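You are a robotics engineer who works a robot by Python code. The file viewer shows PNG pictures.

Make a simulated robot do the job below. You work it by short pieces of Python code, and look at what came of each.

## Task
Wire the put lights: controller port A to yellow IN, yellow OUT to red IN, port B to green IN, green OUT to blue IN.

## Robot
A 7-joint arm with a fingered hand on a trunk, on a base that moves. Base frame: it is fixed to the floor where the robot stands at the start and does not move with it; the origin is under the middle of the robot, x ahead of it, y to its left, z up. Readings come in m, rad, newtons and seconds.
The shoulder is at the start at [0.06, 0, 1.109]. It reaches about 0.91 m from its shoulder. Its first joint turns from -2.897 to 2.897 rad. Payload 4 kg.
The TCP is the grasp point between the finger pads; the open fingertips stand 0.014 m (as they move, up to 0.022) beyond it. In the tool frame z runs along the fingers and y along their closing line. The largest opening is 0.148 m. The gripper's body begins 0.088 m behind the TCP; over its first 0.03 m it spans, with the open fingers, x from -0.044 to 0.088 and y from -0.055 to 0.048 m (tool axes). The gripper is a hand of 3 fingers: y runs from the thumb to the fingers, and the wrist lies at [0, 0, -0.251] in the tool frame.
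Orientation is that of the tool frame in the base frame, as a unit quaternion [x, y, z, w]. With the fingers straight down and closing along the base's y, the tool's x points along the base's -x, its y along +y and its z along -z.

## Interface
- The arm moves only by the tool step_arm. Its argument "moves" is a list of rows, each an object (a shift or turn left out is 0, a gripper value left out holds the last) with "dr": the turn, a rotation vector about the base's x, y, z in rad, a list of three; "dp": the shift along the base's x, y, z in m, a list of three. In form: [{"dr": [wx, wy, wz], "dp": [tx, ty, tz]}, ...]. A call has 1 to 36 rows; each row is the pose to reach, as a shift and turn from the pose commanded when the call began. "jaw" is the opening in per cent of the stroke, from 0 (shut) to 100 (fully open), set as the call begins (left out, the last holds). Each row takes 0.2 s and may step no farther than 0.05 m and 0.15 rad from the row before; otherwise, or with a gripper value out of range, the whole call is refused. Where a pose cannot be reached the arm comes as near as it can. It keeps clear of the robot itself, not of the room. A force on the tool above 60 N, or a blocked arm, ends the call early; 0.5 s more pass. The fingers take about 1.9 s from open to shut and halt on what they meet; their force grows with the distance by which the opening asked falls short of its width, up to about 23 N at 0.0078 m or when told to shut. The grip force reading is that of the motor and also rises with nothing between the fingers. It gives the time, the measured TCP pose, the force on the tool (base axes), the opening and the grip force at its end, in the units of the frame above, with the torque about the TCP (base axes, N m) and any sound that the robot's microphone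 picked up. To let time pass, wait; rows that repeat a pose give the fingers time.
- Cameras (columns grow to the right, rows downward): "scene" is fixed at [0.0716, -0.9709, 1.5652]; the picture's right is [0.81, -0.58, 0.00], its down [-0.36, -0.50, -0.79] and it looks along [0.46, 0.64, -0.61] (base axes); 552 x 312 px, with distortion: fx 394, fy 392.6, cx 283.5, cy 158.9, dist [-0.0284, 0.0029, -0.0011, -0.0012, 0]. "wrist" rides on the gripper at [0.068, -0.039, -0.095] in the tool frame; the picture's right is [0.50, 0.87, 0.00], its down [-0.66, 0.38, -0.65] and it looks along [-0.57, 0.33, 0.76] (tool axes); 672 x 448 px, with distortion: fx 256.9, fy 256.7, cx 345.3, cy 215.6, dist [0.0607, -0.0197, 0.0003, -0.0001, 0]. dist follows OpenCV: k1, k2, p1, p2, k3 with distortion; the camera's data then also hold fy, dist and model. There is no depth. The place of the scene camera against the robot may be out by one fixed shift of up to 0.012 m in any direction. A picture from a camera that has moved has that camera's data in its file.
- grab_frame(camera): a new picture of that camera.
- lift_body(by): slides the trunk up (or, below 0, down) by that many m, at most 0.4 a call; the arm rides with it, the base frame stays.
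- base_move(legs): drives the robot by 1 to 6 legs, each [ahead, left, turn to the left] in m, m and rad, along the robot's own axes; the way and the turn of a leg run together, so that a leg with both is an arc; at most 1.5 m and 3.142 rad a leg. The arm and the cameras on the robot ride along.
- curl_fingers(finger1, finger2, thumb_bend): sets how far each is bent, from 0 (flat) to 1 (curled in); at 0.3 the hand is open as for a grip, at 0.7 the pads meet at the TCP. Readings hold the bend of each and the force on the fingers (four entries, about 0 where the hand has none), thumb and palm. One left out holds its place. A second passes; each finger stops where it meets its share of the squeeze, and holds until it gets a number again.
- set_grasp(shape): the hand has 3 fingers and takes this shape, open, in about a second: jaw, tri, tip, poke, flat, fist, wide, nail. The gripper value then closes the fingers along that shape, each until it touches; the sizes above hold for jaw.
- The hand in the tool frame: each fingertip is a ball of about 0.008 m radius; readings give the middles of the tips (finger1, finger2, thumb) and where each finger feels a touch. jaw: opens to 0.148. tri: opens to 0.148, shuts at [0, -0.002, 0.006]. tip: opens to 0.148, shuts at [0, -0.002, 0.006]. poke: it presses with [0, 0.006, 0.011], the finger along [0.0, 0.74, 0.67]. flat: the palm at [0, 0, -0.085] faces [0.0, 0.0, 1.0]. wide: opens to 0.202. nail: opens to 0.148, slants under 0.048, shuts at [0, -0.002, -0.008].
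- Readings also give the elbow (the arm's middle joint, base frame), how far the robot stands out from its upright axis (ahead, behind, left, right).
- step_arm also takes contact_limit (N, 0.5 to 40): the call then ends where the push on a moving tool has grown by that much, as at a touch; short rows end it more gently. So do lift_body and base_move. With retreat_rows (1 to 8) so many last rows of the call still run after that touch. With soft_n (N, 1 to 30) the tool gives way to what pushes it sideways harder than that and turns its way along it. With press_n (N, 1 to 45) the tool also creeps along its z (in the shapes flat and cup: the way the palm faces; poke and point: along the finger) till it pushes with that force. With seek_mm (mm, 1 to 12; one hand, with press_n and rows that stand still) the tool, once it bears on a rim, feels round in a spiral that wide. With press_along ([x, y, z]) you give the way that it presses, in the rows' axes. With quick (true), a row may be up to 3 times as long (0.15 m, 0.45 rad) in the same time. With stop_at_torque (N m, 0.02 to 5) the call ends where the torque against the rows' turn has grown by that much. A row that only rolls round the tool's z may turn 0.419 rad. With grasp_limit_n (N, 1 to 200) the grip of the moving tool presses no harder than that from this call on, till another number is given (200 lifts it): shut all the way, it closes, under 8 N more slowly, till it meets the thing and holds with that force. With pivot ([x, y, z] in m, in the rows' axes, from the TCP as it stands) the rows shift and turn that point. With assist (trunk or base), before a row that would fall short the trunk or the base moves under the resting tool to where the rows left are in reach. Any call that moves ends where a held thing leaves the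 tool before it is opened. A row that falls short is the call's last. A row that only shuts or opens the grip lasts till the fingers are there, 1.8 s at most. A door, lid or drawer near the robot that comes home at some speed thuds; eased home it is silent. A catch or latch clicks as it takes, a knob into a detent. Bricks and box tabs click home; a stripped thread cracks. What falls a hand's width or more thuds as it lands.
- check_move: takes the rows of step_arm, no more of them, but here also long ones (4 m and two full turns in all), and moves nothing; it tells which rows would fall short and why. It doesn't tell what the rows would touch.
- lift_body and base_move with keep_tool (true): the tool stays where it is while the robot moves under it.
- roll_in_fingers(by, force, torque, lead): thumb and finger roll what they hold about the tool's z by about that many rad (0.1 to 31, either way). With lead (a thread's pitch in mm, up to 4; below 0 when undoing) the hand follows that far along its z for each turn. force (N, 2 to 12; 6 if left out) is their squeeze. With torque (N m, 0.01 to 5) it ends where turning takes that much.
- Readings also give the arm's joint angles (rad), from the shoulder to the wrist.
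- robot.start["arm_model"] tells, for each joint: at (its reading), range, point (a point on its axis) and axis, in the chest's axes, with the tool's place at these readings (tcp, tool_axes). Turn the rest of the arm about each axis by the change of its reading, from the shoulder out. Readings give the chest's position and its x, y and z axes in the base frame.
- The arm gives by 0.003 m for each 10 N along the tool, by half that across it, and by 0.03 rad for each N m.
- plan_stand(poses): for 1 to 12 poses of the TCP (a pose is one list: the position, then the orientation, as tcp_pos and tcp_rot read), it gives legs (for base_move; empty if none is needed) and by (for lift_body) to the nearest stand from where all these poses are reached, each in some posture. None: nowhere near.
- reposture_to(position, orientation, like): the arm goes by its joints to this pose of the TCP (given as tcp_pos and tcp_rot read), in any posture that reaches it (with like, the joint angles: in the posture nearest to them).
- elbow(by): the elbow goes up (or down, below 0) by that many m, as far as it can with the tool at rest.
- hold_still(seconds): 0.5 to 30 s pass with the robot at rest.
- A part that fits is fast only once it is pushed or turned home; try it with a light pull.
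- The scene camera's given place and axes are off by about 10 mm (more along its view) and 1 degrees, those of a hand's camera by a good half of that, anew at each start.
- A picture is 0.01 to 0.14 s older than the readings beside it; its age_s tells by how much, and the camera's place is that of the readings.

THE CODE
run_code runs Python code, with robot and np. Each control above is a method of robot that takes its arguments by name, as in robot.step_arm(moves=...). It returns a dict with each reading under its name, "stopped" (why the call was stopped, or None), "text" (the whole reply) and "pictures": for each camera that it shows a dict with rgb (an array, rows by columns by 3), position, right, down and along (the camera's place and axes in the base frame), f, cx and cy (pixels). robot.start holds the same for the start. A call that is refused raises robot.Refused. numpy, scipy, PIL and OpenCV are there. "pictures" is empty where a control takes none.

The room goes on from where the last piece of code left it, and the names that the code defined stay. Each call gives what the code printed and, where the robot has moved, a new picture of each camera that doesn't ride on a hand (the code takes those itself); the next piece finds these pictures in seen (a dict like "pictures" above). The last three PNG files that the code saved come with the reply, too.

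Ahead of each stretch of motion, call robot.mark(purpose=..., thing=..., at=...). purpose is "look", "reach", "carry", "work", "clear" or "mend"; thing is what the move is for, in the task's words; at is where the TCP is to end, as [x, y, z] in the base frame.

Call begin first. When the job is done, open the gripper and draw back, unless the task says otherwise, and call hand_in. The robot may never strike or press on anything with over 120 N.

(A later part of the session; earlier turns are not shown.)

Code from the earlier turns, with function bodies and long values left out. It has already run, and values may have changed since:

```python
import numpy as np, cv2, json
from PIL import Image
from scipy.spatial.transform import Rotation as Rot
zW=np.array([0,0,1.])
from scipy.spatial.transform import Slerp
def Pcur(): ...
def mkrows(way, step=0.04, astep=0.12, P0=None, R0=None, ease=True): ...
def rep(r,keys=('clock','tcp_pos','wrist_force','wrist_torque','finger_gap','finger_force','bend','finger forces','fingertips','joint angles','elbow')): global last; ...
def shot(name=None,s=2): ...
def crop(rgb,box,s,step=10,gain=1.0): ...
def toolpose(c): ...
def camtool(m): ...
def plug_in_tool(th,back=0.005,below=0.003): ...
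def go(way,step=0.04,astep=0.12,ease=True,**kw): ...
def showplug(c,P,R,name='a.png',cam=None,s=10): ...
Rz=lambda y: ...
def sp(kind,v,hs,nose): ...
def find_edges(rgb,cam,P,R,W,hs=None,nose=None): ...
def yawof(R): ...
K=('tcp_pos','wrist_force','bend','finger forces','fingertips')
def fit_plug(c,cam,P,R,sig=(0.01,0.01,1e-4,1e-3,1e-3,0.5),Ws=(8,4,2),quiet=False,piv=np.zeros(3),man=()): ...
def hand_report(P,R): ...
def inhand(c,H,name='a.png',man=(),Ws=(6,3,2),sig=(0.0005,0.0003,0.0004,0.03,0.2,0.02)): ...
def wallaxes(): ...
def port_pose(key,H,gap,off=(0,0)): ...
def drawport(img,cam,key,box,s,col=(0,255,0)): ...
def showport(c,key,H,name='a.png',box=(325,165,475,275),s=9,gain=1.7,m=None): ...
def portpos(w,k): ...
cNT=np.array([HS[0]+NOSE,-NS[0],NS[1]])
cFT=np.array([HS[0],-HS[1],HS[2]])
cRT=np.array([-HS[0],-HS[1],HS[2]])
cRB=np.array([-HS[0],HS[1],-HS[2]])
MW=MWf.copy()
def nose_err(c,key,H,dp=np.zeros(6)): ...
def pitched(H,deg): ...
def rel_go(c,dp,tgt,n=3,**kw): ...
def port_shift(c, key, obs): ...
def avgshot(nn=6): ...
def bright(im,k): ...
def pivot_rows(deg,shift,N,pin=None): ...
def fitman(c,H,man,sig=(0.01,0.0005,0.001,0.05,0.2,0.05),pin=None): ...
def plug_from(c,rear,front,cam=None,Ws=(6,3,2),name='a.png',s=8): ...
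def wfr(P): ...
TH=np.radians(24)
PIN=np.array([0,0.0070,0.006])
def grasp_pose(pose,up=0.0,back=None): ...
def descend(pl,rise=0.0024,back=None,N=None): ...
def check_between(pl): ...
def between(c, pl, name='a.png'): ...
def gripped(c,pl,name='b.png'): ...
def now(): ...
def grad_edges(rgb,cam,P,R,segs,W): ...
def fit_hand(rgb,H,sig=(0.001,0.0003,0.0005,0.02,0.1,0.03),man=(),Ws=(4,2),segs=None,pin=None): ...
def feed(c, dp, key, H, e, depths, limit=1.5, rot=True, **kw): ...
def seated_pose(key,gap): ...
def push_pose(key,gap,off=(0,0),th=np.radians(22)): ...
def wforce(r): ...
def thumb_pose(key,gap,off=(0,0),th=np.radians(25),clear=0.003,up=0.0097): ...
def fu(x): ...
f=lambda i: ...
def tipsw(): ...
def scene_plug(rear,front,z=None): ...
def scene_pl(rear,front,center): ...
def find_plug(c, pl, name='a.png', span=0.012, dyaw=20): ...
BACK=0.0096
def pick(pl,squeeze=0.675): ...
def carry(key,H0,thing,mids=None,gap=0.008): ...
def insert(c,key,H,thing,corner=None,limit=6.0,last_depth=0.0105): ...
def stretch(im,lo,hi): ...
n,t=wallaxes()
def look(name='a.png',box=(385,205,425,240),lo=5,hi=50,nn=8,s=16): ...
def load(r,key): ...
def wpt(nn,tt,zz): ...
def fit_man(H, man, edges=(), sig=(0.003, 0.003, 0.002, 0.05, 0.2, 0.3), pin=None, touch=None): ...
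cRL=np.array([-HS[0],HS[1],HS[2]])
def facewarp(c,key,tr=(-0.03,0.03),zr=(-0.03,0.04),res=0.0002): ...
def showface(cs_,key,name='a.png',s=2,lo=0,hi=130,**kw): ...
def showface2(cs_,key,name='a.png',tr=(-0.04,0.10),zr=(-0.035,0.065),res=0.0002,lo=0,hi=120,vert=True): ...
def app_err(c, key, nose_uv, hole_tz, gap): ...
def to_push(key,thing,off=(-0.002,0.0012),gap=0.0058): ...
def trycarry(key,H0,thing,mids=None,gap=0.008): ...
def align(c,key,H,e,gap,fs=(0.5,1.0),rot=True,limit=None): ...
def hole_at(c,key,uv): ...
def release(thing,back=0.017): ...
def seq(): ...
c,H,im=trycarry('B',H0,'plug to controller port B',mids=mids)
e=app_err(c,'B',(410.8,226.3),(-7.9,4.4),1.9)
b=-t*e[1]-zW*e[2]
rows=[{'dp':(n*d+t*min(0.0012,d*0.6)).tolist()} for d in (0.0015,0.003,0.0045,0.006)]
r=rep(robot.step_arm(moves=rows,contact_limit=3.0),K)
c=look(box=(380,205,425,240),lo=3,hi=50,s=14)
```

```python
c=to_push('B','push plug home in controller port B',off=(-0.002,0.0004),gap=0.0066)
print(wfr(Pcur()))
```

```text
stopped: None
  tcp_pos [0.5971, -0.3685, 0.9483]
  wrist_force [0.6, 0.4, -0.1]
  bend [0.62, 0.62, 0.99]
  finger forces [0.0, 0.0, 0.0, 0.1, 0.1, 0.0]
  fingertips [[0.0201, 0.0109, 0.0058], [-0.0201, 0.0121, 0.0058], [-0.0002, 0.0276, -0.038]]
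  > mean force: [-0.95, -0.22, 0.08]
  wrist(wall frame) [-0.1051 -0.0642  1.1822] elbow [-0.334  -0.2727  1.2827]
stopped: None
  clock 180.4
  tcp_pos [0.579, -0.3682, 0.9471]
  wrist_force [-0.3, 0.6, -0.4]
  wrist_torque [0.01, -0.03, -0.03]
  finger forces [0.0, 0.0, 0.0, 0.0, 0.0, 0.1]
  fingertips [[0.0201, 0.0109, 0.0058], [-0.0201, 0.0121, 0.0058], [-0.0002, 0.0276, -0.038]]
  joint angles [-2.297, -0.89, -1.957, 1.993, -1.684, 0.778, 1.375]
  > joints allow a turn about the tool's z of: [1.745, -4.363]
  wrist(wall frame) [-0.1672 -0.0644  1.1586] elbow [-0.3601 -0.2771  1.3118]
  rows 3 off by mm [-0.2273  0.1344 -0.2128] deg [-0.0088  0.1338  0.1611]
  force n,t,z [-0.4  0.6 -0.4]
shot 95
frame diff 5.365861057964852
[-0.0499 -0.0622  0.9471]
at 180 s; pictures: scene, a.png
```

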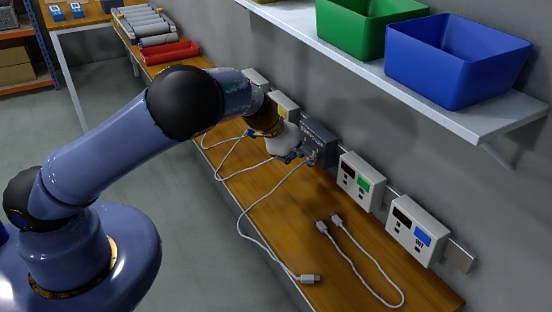

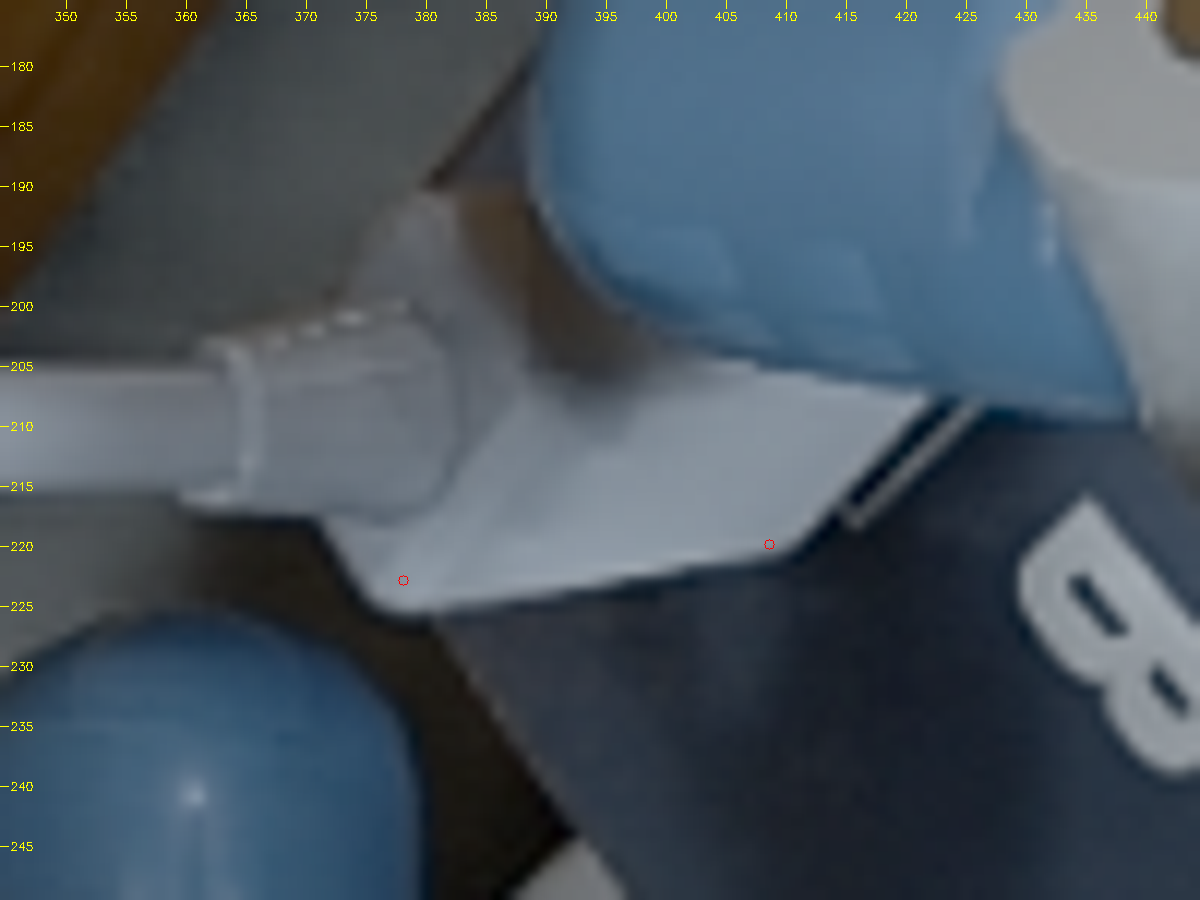

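```python
def push1(key,dt=0.0,dz=0.0012):
    r=rep(robot.curl_fingers(finger1=0.71,finger2=0.71),K); wforce(r); tipsw()
    rows=[{'dp':(n*d+(zW*dz+t*dt)*min(1,d/0.008)).tolist()} for d in (0.003,0.006,0.009,0.012,0.012,0.012)]
    r=rep(robot.step_arm(moves=rows,contact_limit=20),K); f,M=load(r,key); tipsw(); return r,f,M
def push2(key,f,M,dist=0.011):
    dz=float(np.clip(0.0009+0.0007*f[2],0,0.003)); dt=float(np.clip(0.0005*f[1],-0.0015,0.0015))
    rows=[{'dp':(n*d+(zW*dz+t*dt)*min(1,d/0.0055)).tolist()} for d in (0.003,0.006,0.009,dist,dist,dist)]
    r=rep(robot.step_arm(moves=rows,contact_limit=16),K); load(r,key); tipsw(); return r
r,f,M=push1('B',dz=0.0015)
if 'snap' not in r['text'] and 8<-f[0]<19 and abs(f[1])<3 and abs(f[2])<4: r=push2('B',f,M)
```

```text
stopped: None
  tcp_pos [0.5795, -0.3684, 0.9487]
  wrist_force [3.1, -0.5, 0.9]
  bend [0.7, 0.7, 1.0]
  finger forces [6.5, 7.0, 0.0, 0.0, 0.0, 0.0]
  fingertips [[0.0095, 0.0037, 0.0064], [-0.0085, 0.0024, 0.0066], [0.0007, 0.0279, -0.0401]]
  > mean force: [0.77, -0.38, 0.18]
  > touch: [[0.0041, 0.0038, 0.0132], [-0.0027, 0.0038, 0.0119], -]
  wrist(wall frame) [-0.1663 -0.0643  1.1595] elbow [-0.3599 -0.277   1.3118]
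  force n,t,z [ 0.8 -0.3  0.2]
tips mid [-0.0428 -0.0614  0.0007]
stopped: None
  tcp_pos [0.5854, -0.3673, 0.9509]
  wrist_force [-13.9, 1.3, 1.2]
  bend [0.71, 0.7, 1.0]
  finger forces [9.8, 8.6, 0.0, 0.1, 0.1, 0.1]
  fingertips [[0.0075, -0.0001, 0.0068], [-0.0097, -0.0005, 0.0052], [-0.0001, 0.0284, -0.0385]]
  > mean force: [-11.92, 0.78, 0.82]
  > touch: [[0.0051, 0.0031, 0.0112], [-0.0067, 0.0027, 0.01], -]
  > joints allow a turn about the tool's z of: [1.745, -4.363]
  wrist(wall frame) [-0.1588 -0.0635  1.1621] elbow [-0.3577 -0.2759  1.3081]
  force n,t,z [-11.9  -0.4   0.8]
  moment on the tool about the nose: about t 0.046, about z 0.020  torque [0.01, 0.09, 0.01]
tips mid [-0.0404 -0.0612  0.0017]
stopped: None
  tcp_pos [0.5941, -0.3693, 0.9527]
  wrist_force [-19.4, 2.2, 5.3]
  bend [0.71, 0.71, 1.0]
  finger forces [12.3, 13.7, 0.0, 0.0, 0.1, 0.0]
  fingertips [[0.0101, -0.003, 0.0053], [-0.007, -0.0031, 0.0044], [0.001, 0.0278, -0.0412]]
  > mean force: [-18.06, 1.57, 2.75]
  > touch: [[0.0071, 0.0002, 0.0113], [-0.0051, 0.001, 0.0112], -]
  > joints allow a turn about the tool's z of: [1.745, -4.189]
  > heard: snap
  wrist(wall frame) [-0.15   -0.0639  1.1648] elbow [-0.3548 -0.2745  1.305 ]
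  force n,t,z [-18.1  -0.2   2.8]
  moment on the tool about the nose: about t 0.129, about z -0.056  torque [0.05, 0.18, -0.02]
tips mid [-0.0347 -0.0603  0.003 ]
at 185 s; pictures: scene
```

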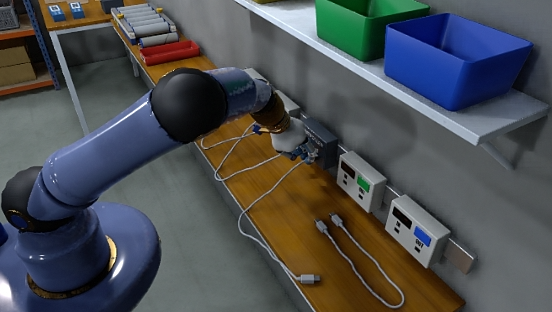

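```python
c=release('plug in controller port B',back=0.018)
sc=seen['scene']['rgb']; Image.fromarray(crop(sc,np.array((225,200,355,305)),9,step=5,gain=1.3)).save('a.png')
```

```text
stopped: None
  tcp_pos [0.5824, -0.3669, 0.9493]
  wrist_force [-2.6, 1.2, -0.7]
  bend [0.68, 0.68, 1.0]
  finger forces [6.5, 5.3, 0.1, 0.0, 0.0, 0.1]
  fingertips [[0.0077, 0.0082, 0.006], [-0.0097, 0.0089, 0.006], [0.001, 0.0278, -0.0412]]
  > touch: [[0.0038, 0.0112, 0.0142], [-0.0051, 0.0106, 0.014], -]
  > joints allow a turn about the tool's z of: [1.745, -4.363]
  wrist(wall frame) [-0.1621 -0.0631  1.159 ] elbow [-0.357  -0.2763  1.309 ]
  force n,t,z [-2.7  0.9 -0.7]
stopped: None
  tcp_pos [0.5832, -0.3681, 0.9504]
  wrist_force [-0.8, -0.5, 0.3]
  bend [0.6, 0.61, 1.0]
  finger forces [0.0, 0.0, 0.0, 0.0, 0.0, 0.0]
  fingertips [[0.0224, 0.014, 0.0068], [-0.0209, 0.0117, 0.0055], [0.001, 0.0278, -0.0412]]
  > mean force: [-0.89, 0.66, -0.09]
  wrist(wall frame) [-0.1611 -0.0637  1.1597] elbow [-0.357  -0.2765  1.309 ]
shot 96
frame diff 0.8048989778202947
at 187 s; pictures: scene, w.png, b.png, a.png
```

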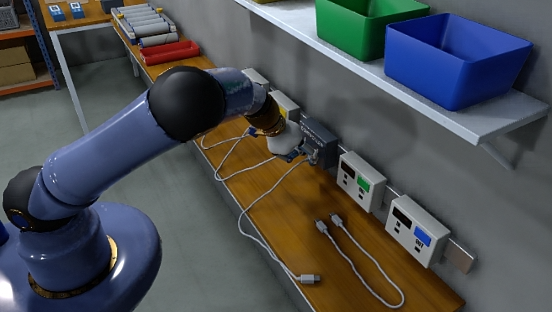

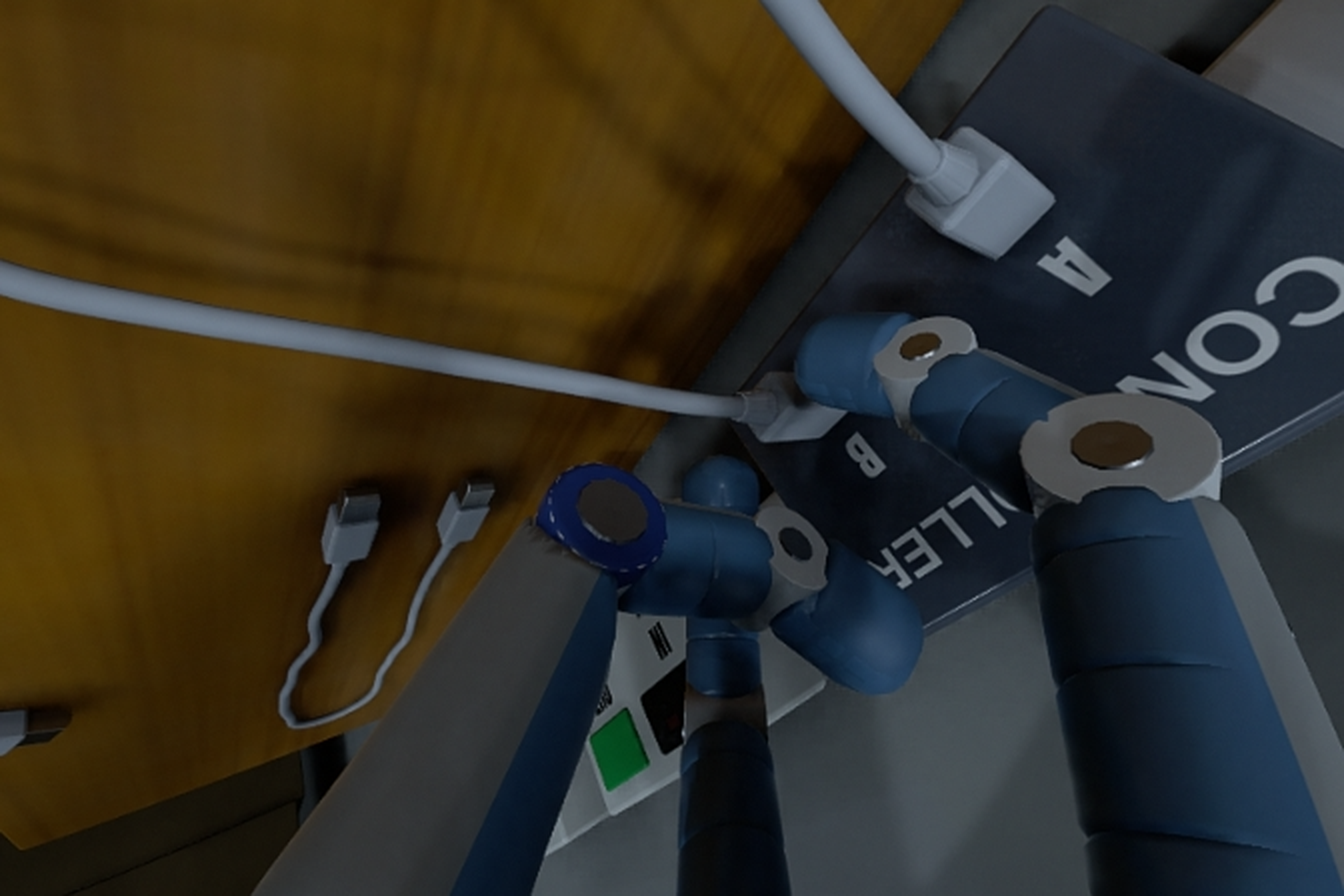

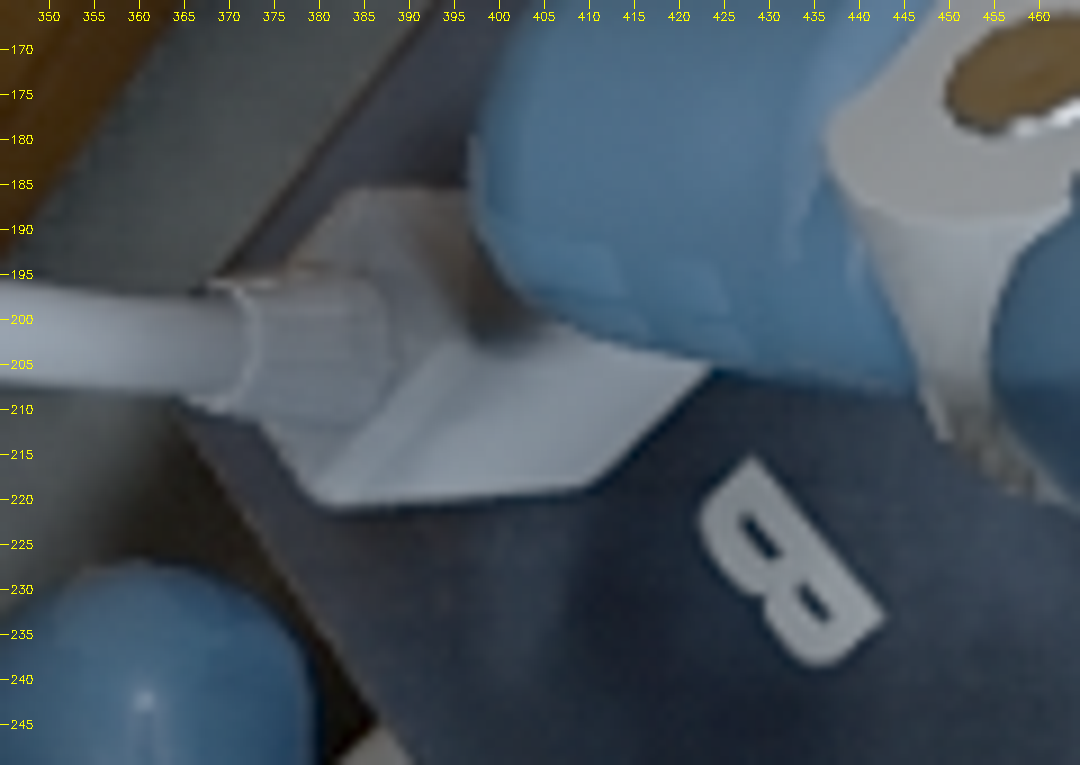

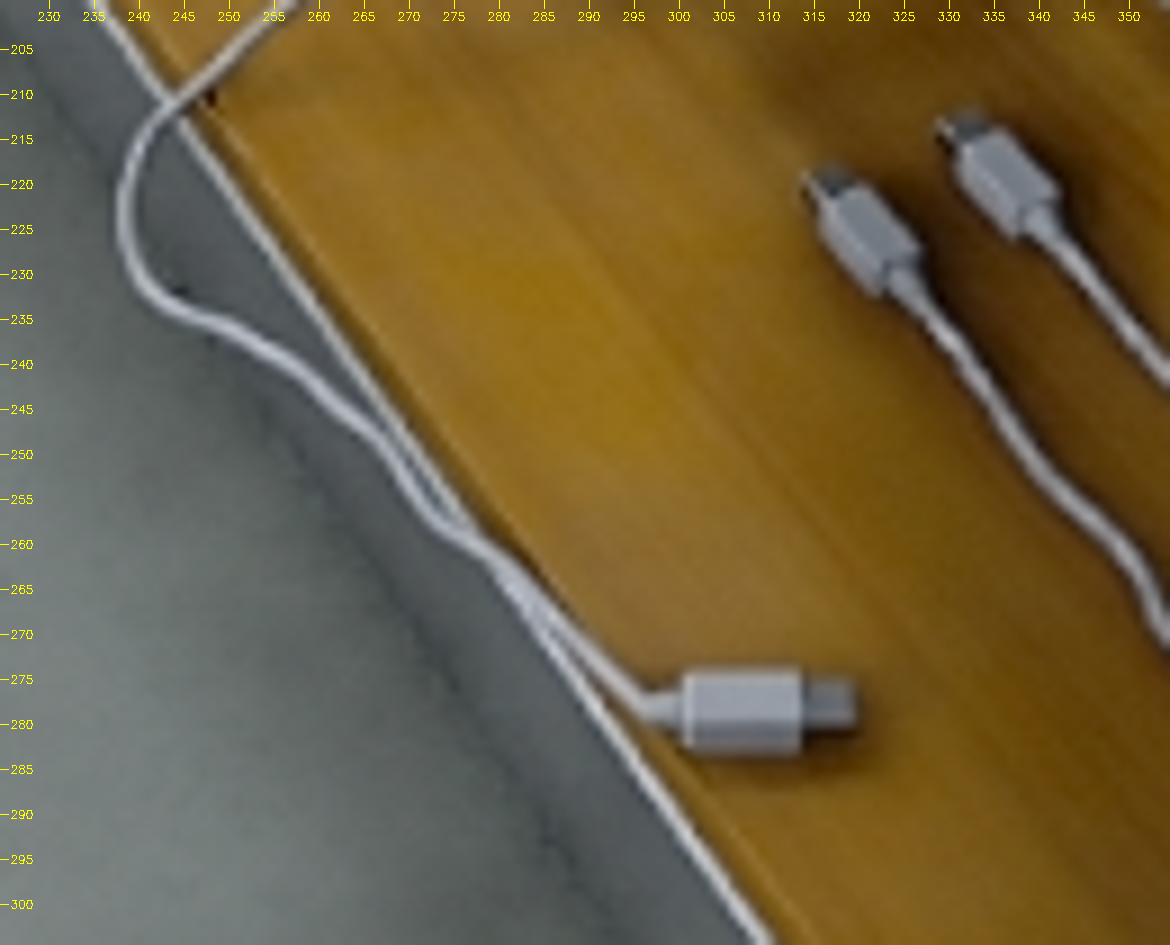

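```python
p3a=scene_pl((298,278),(319,277.4),(307,277.6))+np.array([-0.001,-0.002,0,0])
P0,R0=now(); Pg,Rg=grasp_pose(p3a,up=0.028); sl=Slerp([0,1],Rot.from_matrix([R0,Rg]))
print(wfr(Pg))
way=[(P0+zW*0.026-n*0.012,sl(0.05).as_matrix()),(wpt(-0.125,-0.17,0.968),sl(0.5).as_matrix()),(wpt(-0.195,-0.285,0.93),sl(0.92).as_matrix()),(Pg,Rg)]
rows=mkrows(way,0.035,0.11,P0,R0); ck=robot.check_move(moves=rows)['text']; print(len(rows),ck)
if ck.startswith('every row'):
    robot.mark(purpose='reach',thing='plug of the cable for green IN',at=grasp_pose(p3a)[0].tolist())
    r=go(way,step=0.035,astep=0.11)
    c=shot('w.png'); p3a=find_plug(c,p3a)
```

```text
plug [ 0.4092 -0.6122  0.8681 -0.5861] -33.57833139715239 [-0.1957 -0.3212  0.8701]
[-0.2128 -0.3146  0.9014]
11 every row is in reach
fingertips at the last pose, as now bent (base frame): [[0.418, -0.595, 0.901], [0.393, -0.63, 0.901], [0.4, -0.61, 0.95]]
stopped: None
  clock 189.7
  tcp_pos [0.3926, -0.6072, 0.9019]
  wrist_force [0.7, 0.1, -0.5]
  wrist_torque [-0.01, -0.03, -0.02]
  finger forces [0.0, 0.1, 0.0, 0.0, 0.0, 0.0]
  fingertips [[0.0211, 0.0134, 0.0061], [-0.0209, 0.0117, 0.0055], [-0.0003, 0.0281, -0.0386]]
  joint angles [-1.604, -0.766, -1.993, 2.304, -1.669, 0.639, 1.421]
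  > joints allow a turn about the tool's z of: [1.571, -4.363]
  wrist(wall frame) [-0.2831 -0.2721  1.13  ] elbow [-0.5158 -0.3557  1.3418]
  rows 11 off by mm [ 0.2502 -2.7245  0.3648] deg [ 0.1102 -0.2724 -0.0037]
shot 97
edges 42 rms px 0.35 shift mm [-0.2481 -0.0667  0.0421] turn deg [ 0.0018 -0.003   2.4686]
plug [ 0.408  -0.6141  0.8681 -0.6128] yaw -35.10970399792763 [-0.1968 -0.3233  0.8681] moved from guess [-0.2373  0.0984]
at 190 s; pictures: scene, w.png, a.png
```

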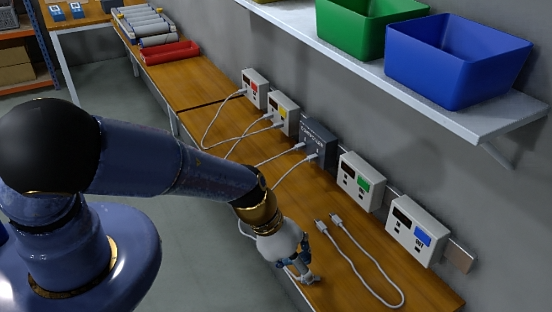

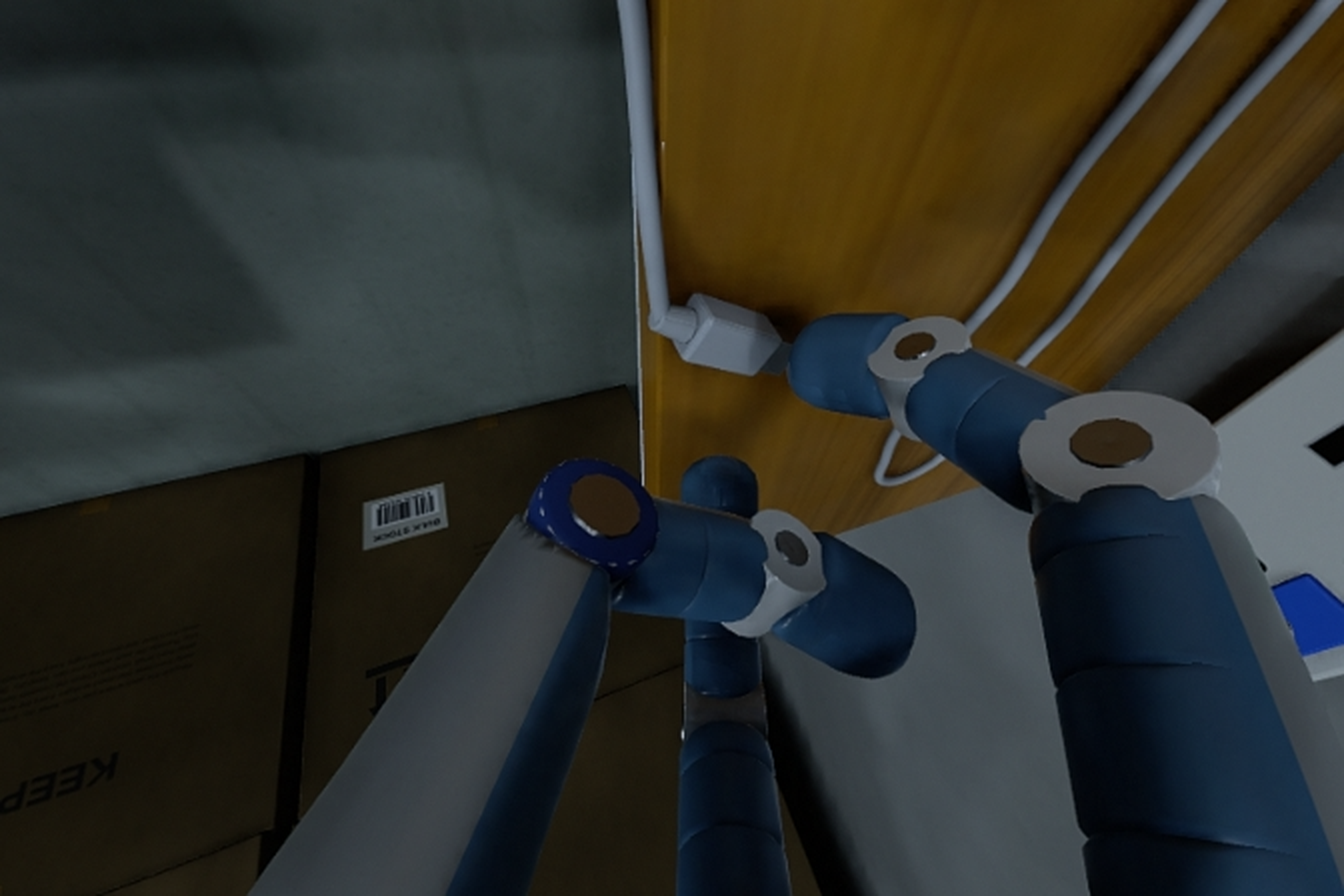

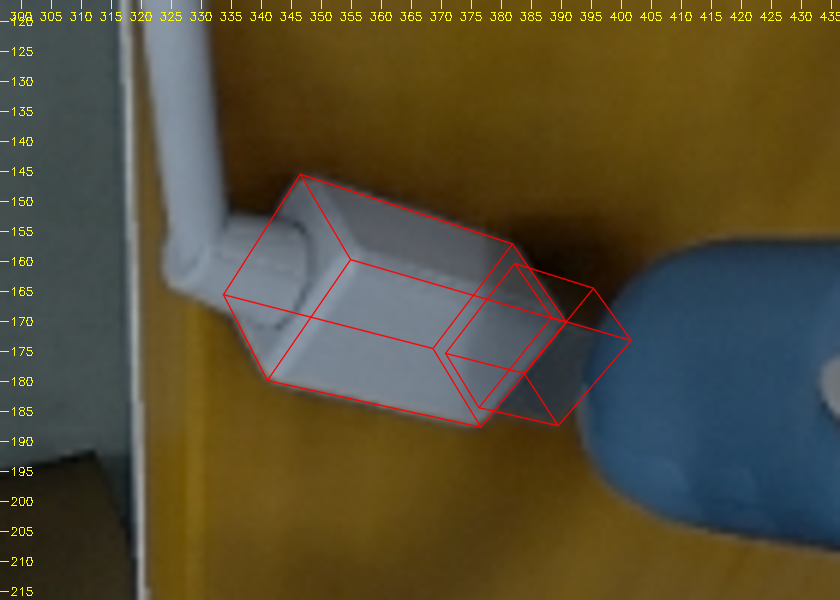

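```python
def pick(pl,squeeze=0.675):
    r=descend(pl)
    dz=(now()[0]-grasp_pose(pl)[0])[2]
    c=shot(); Hb=between(c,pl,'a.png'); v=Hb[1].T@(PIN-Hb[0])
    if abs(dz)>0.0025: print('unusual height',dz); return None
    sh=Rz(pl[3])@np.array([-BACK-v[0],-v[1],0]); print('off',sh*1000)
    if abs(v[0]+BACK)>0.0025 or abs(v[1])>0.002: r=rep(robot.step_arm(moves=[{'dp':sh.tolist()}]),K)
    r=rep(robot.curl_fingers(finger1=squeeze,finger2=squeeze),K)
    c=shot(); Pt,Rt=toolpose(c); Rh=Rt.T@Rz(pl[3]); Ph=PIN+Rh@np.array([0.0065,0,-0.0025])
    H0=fit_hand(c['rgb'],(Ph,Rh),sig=(0.003,0.0005,0.0005,0.005,0.005,0.05),Ws=(6,3,2)); showplug(c,*H0,cam=camtool(MW),s=6)
    return H0
H0=pick(p3a)
```

```text
stopped: None
  tcp_pos [0.3927, -0.6013, 0.8722]
  wrist_force [-0.2, 0.3, -0.2]
  bend [0.61, 0.61, 1.0]
  finger forces [0.1, 0.0, 0.0, 0.0, 0.1, 0.1]
  fingertips [[0.0224, 0.0127, 0.0064], [-0.0219, 0.0125, 0.0058], [-0.0003, 0.0281, -0.0386]]
  > joints allow a turn about the tool's z of: [1.571, -4.712]
  > a touch in row 8; it went on from row 12
  wrist(wall frame) [-0.2824 -0.2639  1.1005] elbow [-0.4962 -0.3669  1.3233]
at [ 0.3931 -0.601   0.8728] off grasp mm [ 0.1886  2.4431 -0.5918]
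shot 98
edges 40 rms px 0.21 shift mm [ 0.5442 -0.0867  0.9086] turn deg [-0.0243 -0.2363  0.0282]
in hand: centre [-0.0025  0.0171  0.0123] pinch in plug [-0.0118  0.0025  0.0016] roll,pitch,yaw deg [ 0.0934 -0.0503 -0.2611]
off [ 0.3912 -3.2958  0.    ]
stopped: None
  tcp_pos [0.3931, -0.6054, 0.873]
  wrist_force [0.4, -0.3, 0.3]
  bend [0.61, 0.61, 1.0]
  finger forces [0.0, 0.0, 0.1, 0.0, 0.0, 0.0]
  fingertips [[0.0224, 0.0127, 0.0064], [-0.0219, 0.0125, 0.0058], [-0.0003, 0.0281, -0.0386]]
  > joints allow a turn about the tool's z of: [1.571, -4.712]
  wrist(wall frame) [-0.2813 -0.2676  1.1013] elbow [-0.4974 -0.3673  1.3233]
stopped: None
  tcp_pos [0.3924, -0.6062, 0.8729]
  wrist_force [0.3, 0.1, 3.0]
  bend [0.67, 0.66, 1.0]
  finger forces [8.4, 9.3, 0.1, 0.1, 0.1, 0.0]
  fingertips [[0.0121, 0.0049, 0.006], [-0.0123, 0.0067, 0.0077], [-0.0003, 0.0281, -0.0386]]
  > mean force: [0.22, -0.15, 1.4]
  > touch: [[0.0077, 0.0044, 0.0065], [-0.0091, 0.0048, 0.0082], -]
  wrist(wall frame) [-0.2815 -0.2681  1.1019] elbow [-0.498  -0.3671  1.3239]
shot 99
res [ 0.1  0.4  0.5  0.5  0.5 -0.  -0.   0.1 -0.  -0.   0.   0.  -0.  -0.3 -0.   0.1 -0.  -0.3 -0.1  0.   0.4 -0.2 -0.4 -0.1  0.9  0.5]
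in hand: centre [0.0002 0.0111 0.0107] pinch in plug [-0.0057  0.0002  0.0026] roll,pitch,yaw deg [0.2729 0.2798 3.3949]
nose corner px [410.536 220.943]
at 195 s; pictures: scene, a.png
```

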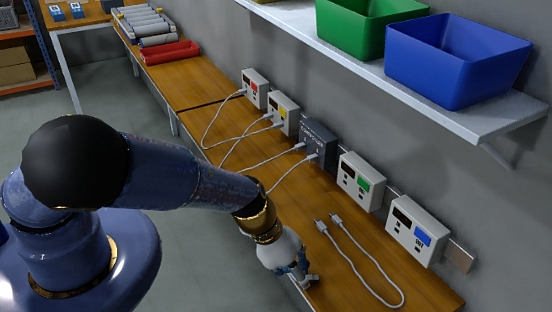

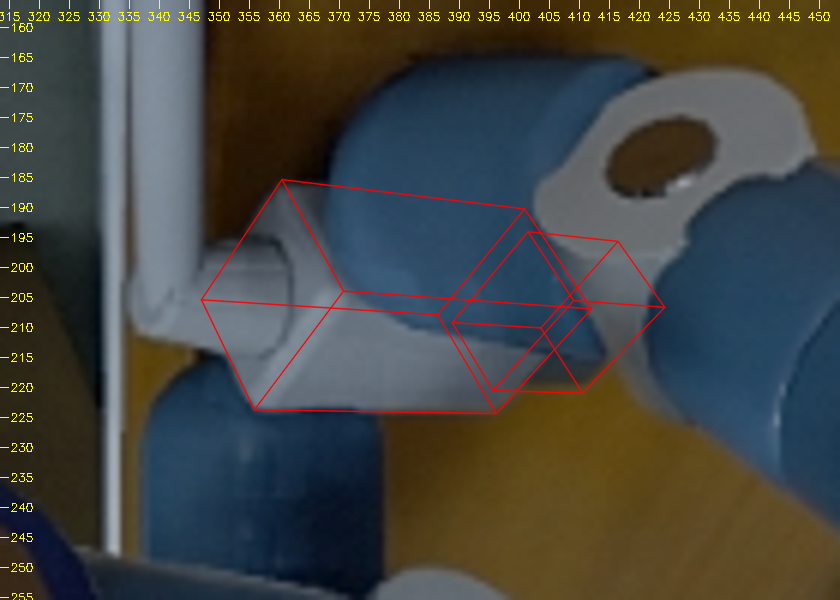

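```python
P0,R0=now()
mids=[(P0+zW*0.016+n*0.004,0.03),(wpt(-0.155,-0.265,0.925),0.45),(wpt(-0.085,-0.198,0.947),0.9)]
c,H,im=trycarry('gIN',H0,'plug to green IN',mids=mids); c['avg']=im
showface([c],'gIN',name='b.png',tr=(-0.03,0.03))
```

```text
11 every row is in reach
fingertips at the last pose, as now bent (base frame): [[0.578, -0.472, 0.943], [0.576, -0.498, 0.943], [0.583, -0.485, 0.994]]
stopped: None
  clock 197.5
  tcp_pos [0.5709, -0.4826, 0.948]
  wrist_force [0.8, -0.6, -0.2]
  wrist_torque [0.0, 0.06, 0.03]
  finger forces [8.4, 8.5, 0.1, 0.0, 0.1, 0.0]
  fingertips [[0.0144, 0.0092, 0.0057], [-0.0127, 0.0083, 0.0056], [-0.0003, 0.0281, -0.0386]]
  joint angles [-2.133, -0.976, -1.92, 1.752, -1.274, 0.937, 0.815]
  > touch: [[0.0079, 0.0086, 0.006], [-0.0067, 0.0075, 0.0064], -]
  > joints allow a turn about the tool's z of: [2.443, -3.84]
  wrist(wall frame) [-0.1102 -0.1714  1.1835] elbow [-0.3784 -0.3232  1.2881]
  rows 11 off by mm [ 1.6035  2.4826 -1.5676] deg [-0.0962  0.3534 -0.316 ]
shot 100
frame diff 1.5551669235402494
res [ 0.2 -0.   0.2  0.3 -0.6  1.5  2.   0.4  0.2 -0.  -0.4 -0.7  0.2  0.2  0.5  0.7 -1.1 -0.9  0.   0.2 -0.2]
in hand: centre [0.0005 0.0148 0.0113] pinch in plug [-0.0093  0.      0.002 ] roll,pitch,yaw deg [ 1.9491 -1.9402  3.0261]
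nose corner px [416.1265 223.7233]
nose - port (n,t,z) mm [-5.3405  2.681  -3.8681]  plug roll,pitch,yaw deg [ 1.4522  2.5318 -0.7239]
at 197 s; pictures: scene, w.png, a.png, b.png
```

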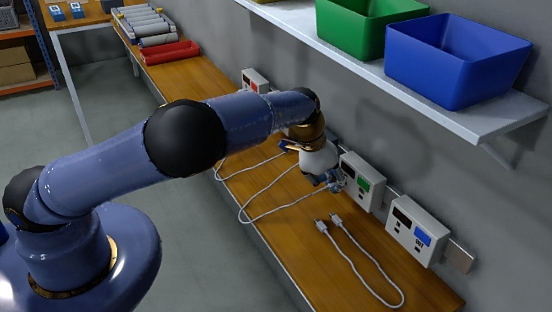

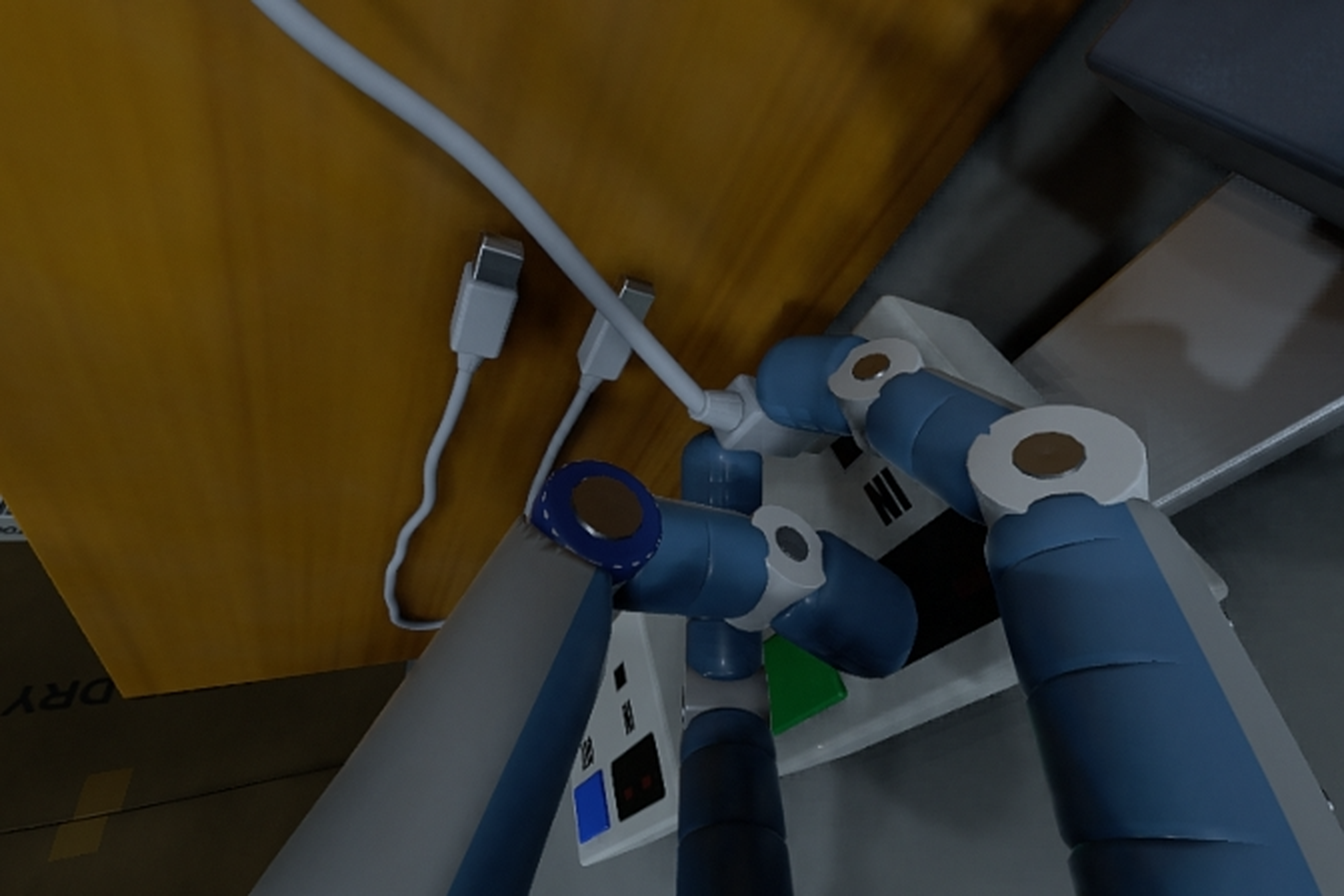

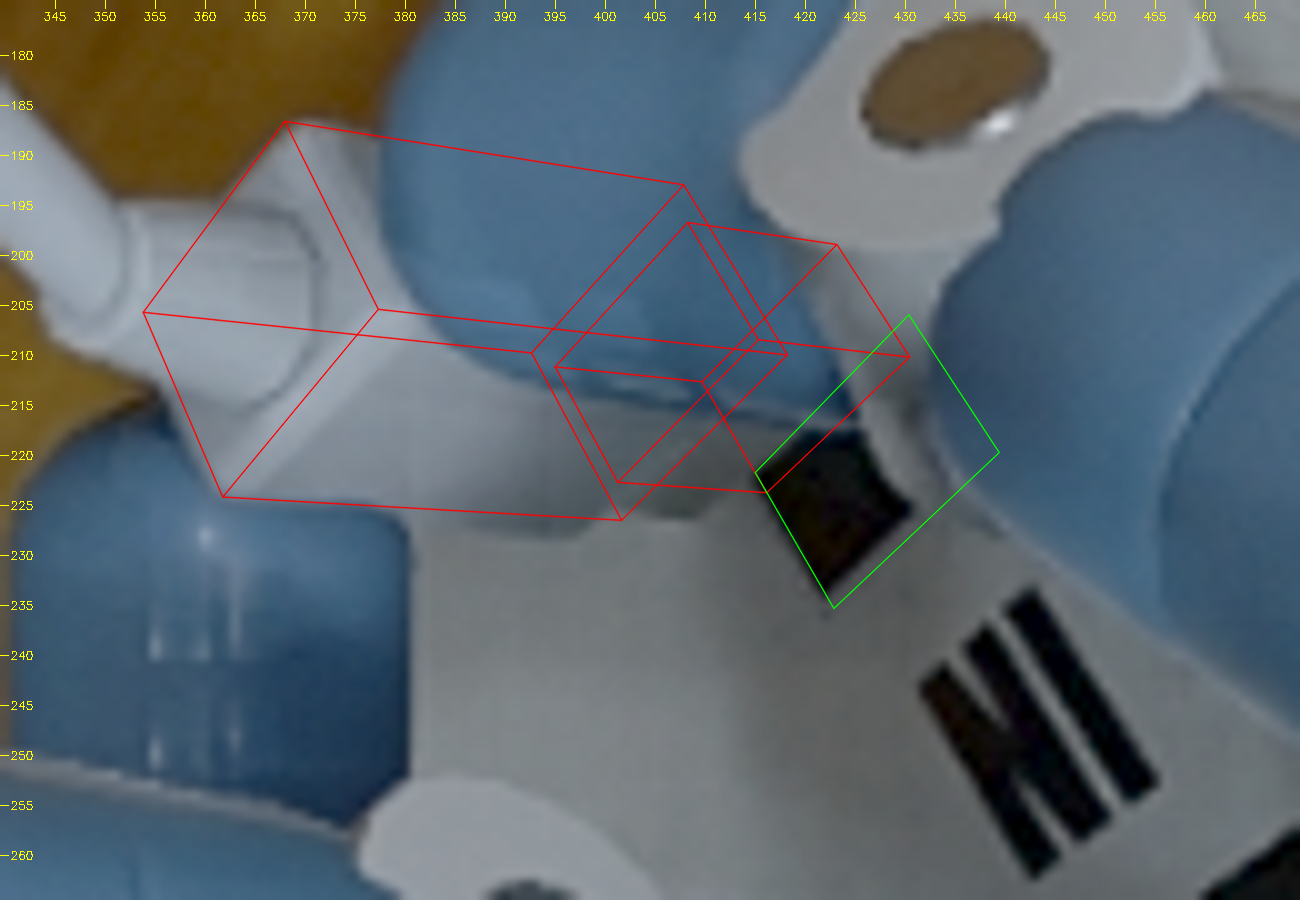

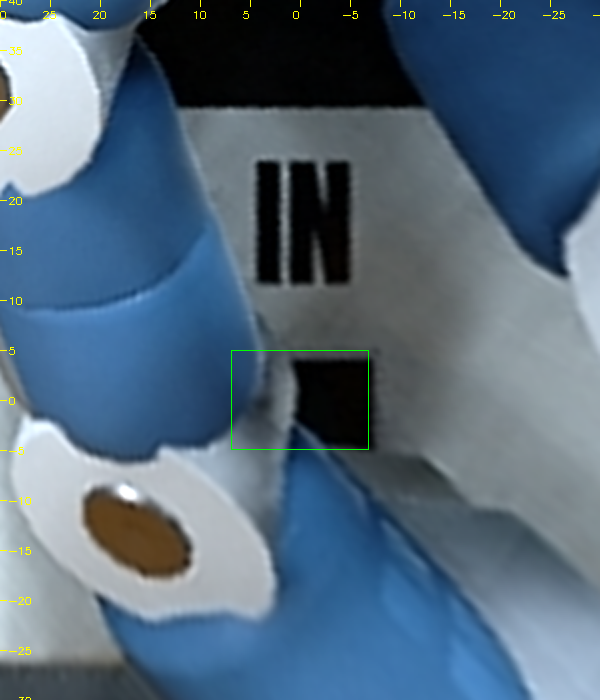

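```python
im=avgshot(12); c['avg']=im
Image.fromarray(crop(stretch(im,10,100),np.array((345,180,435,240)),15,step=5)).save('a.png')
```

```text
frame diff 1.2839471726190477
at 197 s; pictures: a.png
```

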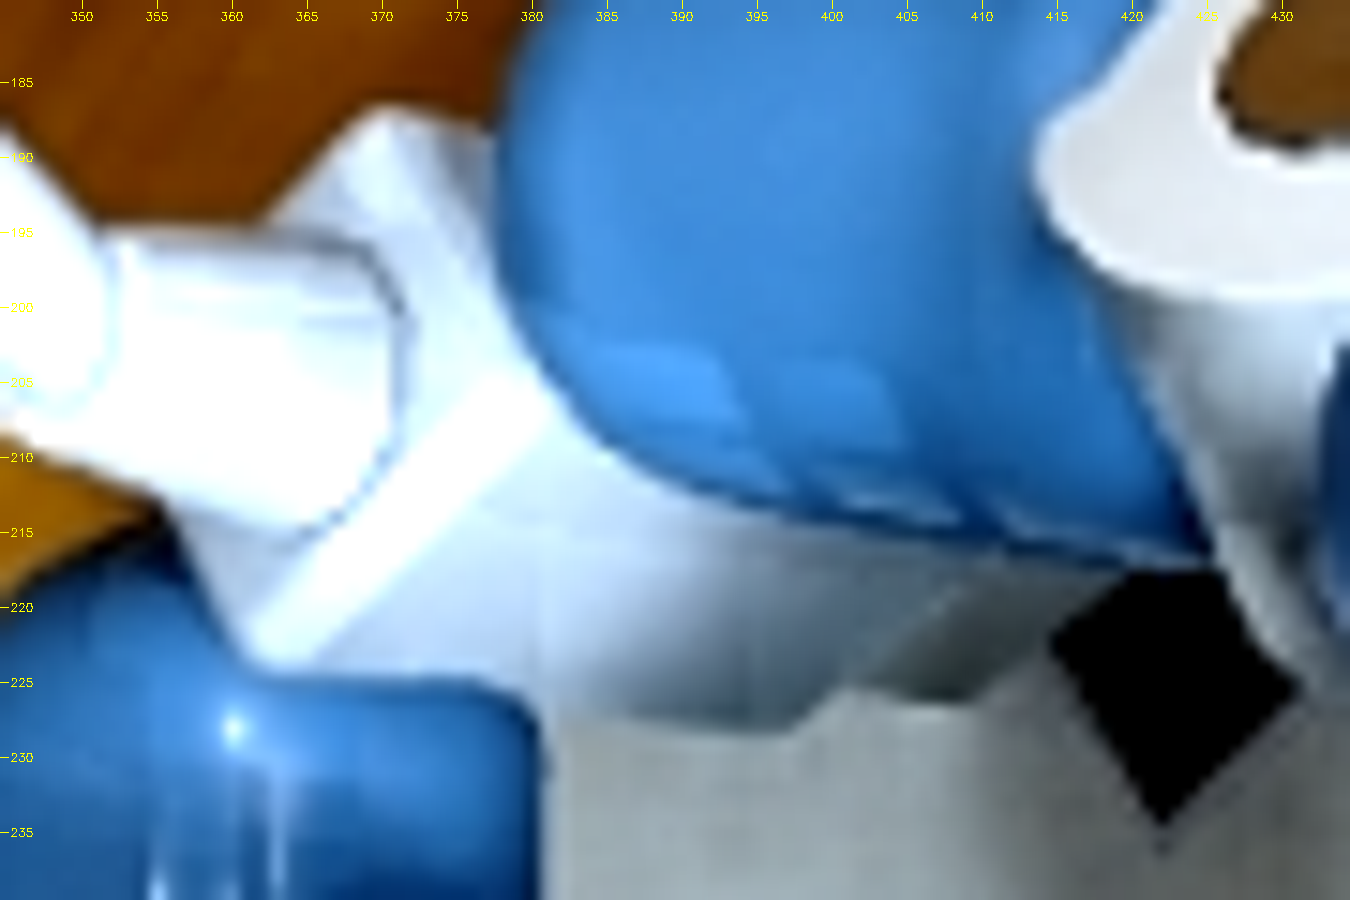

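```python
tm=np.array([0.0007,0.0085,0.006])
Hg=(np.array([0.0005,0.0135,0.010]),plug_in_tool(TH)[1])
H=fit_man(Hg,[(cRT,(361.3,224.7)),(cFT,(396.8,228.7)),(cRB,(369.8,186.0)),(cRL,(380.5,205.3)),(cNT,(409.5,226.6))],edges=[(cNT,cNT*[1,-1,1],(419,217.7)),(cFT,cFT*[1,-1,1],(409.7,217))],pin=tm,touch=tm)
e=nose_err(c,'gIN',H); c['rgb']=im.astype(np.uint8); showport(c,'gIN',H,box=(335,175,465,265),s=10)
h=hole_at(c,'gIN',(422,234.7))
```

```text
res [ 0.5 -0.3  0.1 -0.2 -0.5  0.3 -0.1 -0.1 -0.5 -0.2 -0.4 -0.1 -0.2  0.1  0.1  0.2  0.4  0.1 -0.3]
in hand: centre [0.0003 0.0137 0.0099] pinch in plug [-0.0077 -0.001   0.0007] roll,pitch,yaw deg [ 1.0373  1.4782 -4.6074]
nose corner px [409.1631 226.4532]
nose - port (n,t,z) mm [-7.2071 -0.6355 -4.4132]  plug roll,pitch,yaw deg [ 0.3509  5.9437 -8.3358]
hole corner [-7.1302  4.318 ]
at 197 s; pictures: a.png
```

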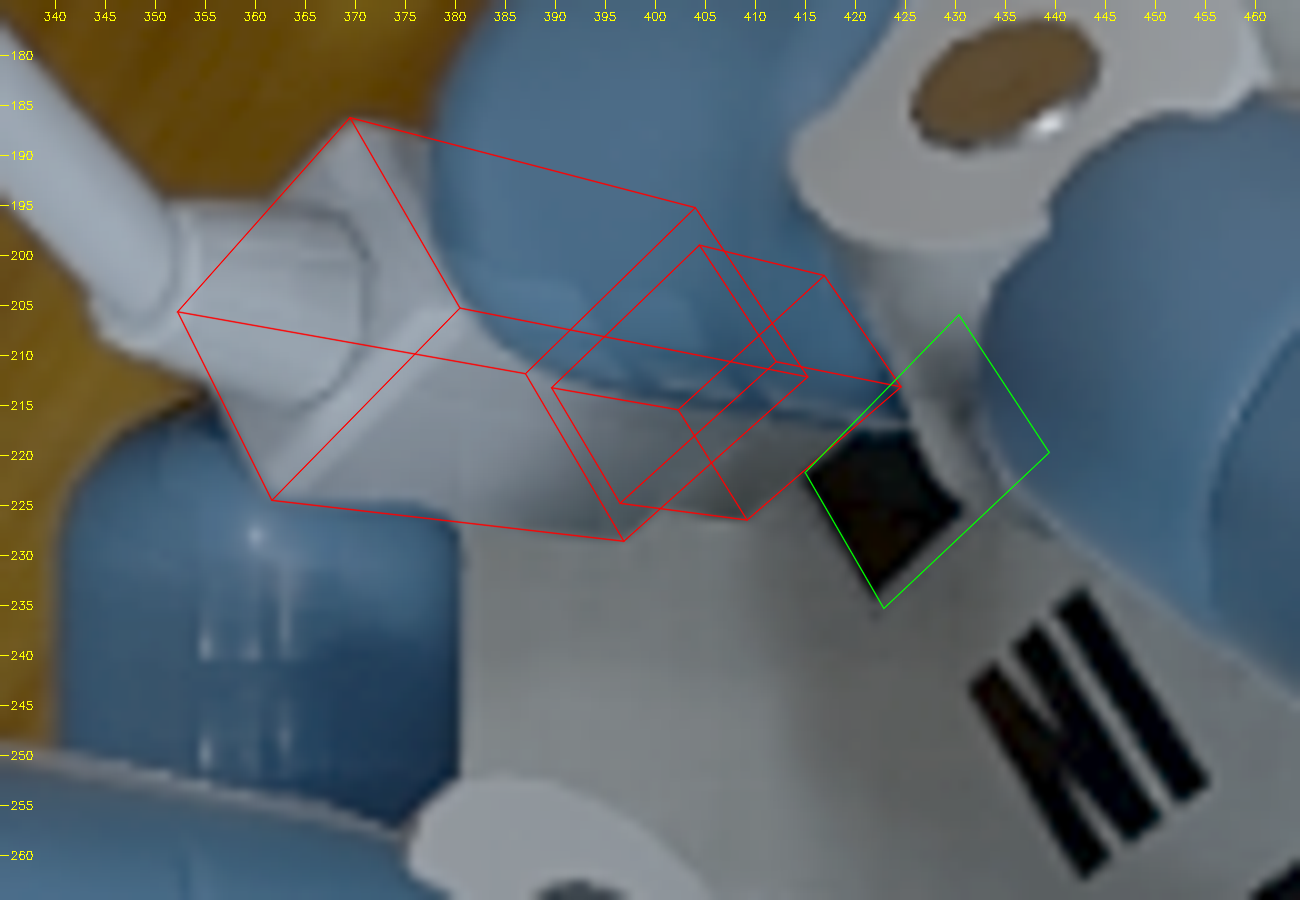

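```python
e=app_err(c,'gIN',(409.4,226.6),h,6.5)
align(c,'gIN',H,e,0.003,fs=(0.45,0.85,1.0))
c=look(box=(385,205,430,240),lo=3,hi=70,s=14); nose_err(c,'gIN',H)
showface([c],'gIN',name='b.png',tr=(-0.025,0.01),zr=(-0.012,0.027),s=5,lo=0,hi=60)
```

```text
apparent [-4.8357 -9.679 ] slope [0.7299 0.6688] gap 6.5 -> error t,z [-0.7413 -4.8318]
stopped: None
  tcp_pos [0.5721, -0.4885, 0.9483]
  wrist_force [0.2, -0.3, 0.5]
  bend [0.66, 0.67, 0.99]
  finger forces [8.4, 8.5, 0.1, 0.0, 0.0, 0.1]
  fingertips [[0.0144, 0.0092, 0.0057], [-0.0127, 0.0083, 0.0056], [-0.0003, 0.0281, -0.0386]]
  > touch: [[0.0084, 0.0087, 0.0056], [-0.0068, 0.0074, 0.0062], -]
  > joints allow a turn about the tool's z of: [2.793, -3.665]
  wrist(wall frame) [-0.1343 -0.1907  1.1735] elbow [-0.3989 -0.3417  1.288 ]
  force n,t,z [ 0.2 -0.3  0.5]
shot 101
frame diff 2.324213213931406
nose - port (n,t,z) mm [-5.1833 -2.1951  0.8324]  plug roll,pitch,yaw deg [ 0.1823 -0.1013  0.0269]
at 198 s; pictures: scene, a.png, b.png
```

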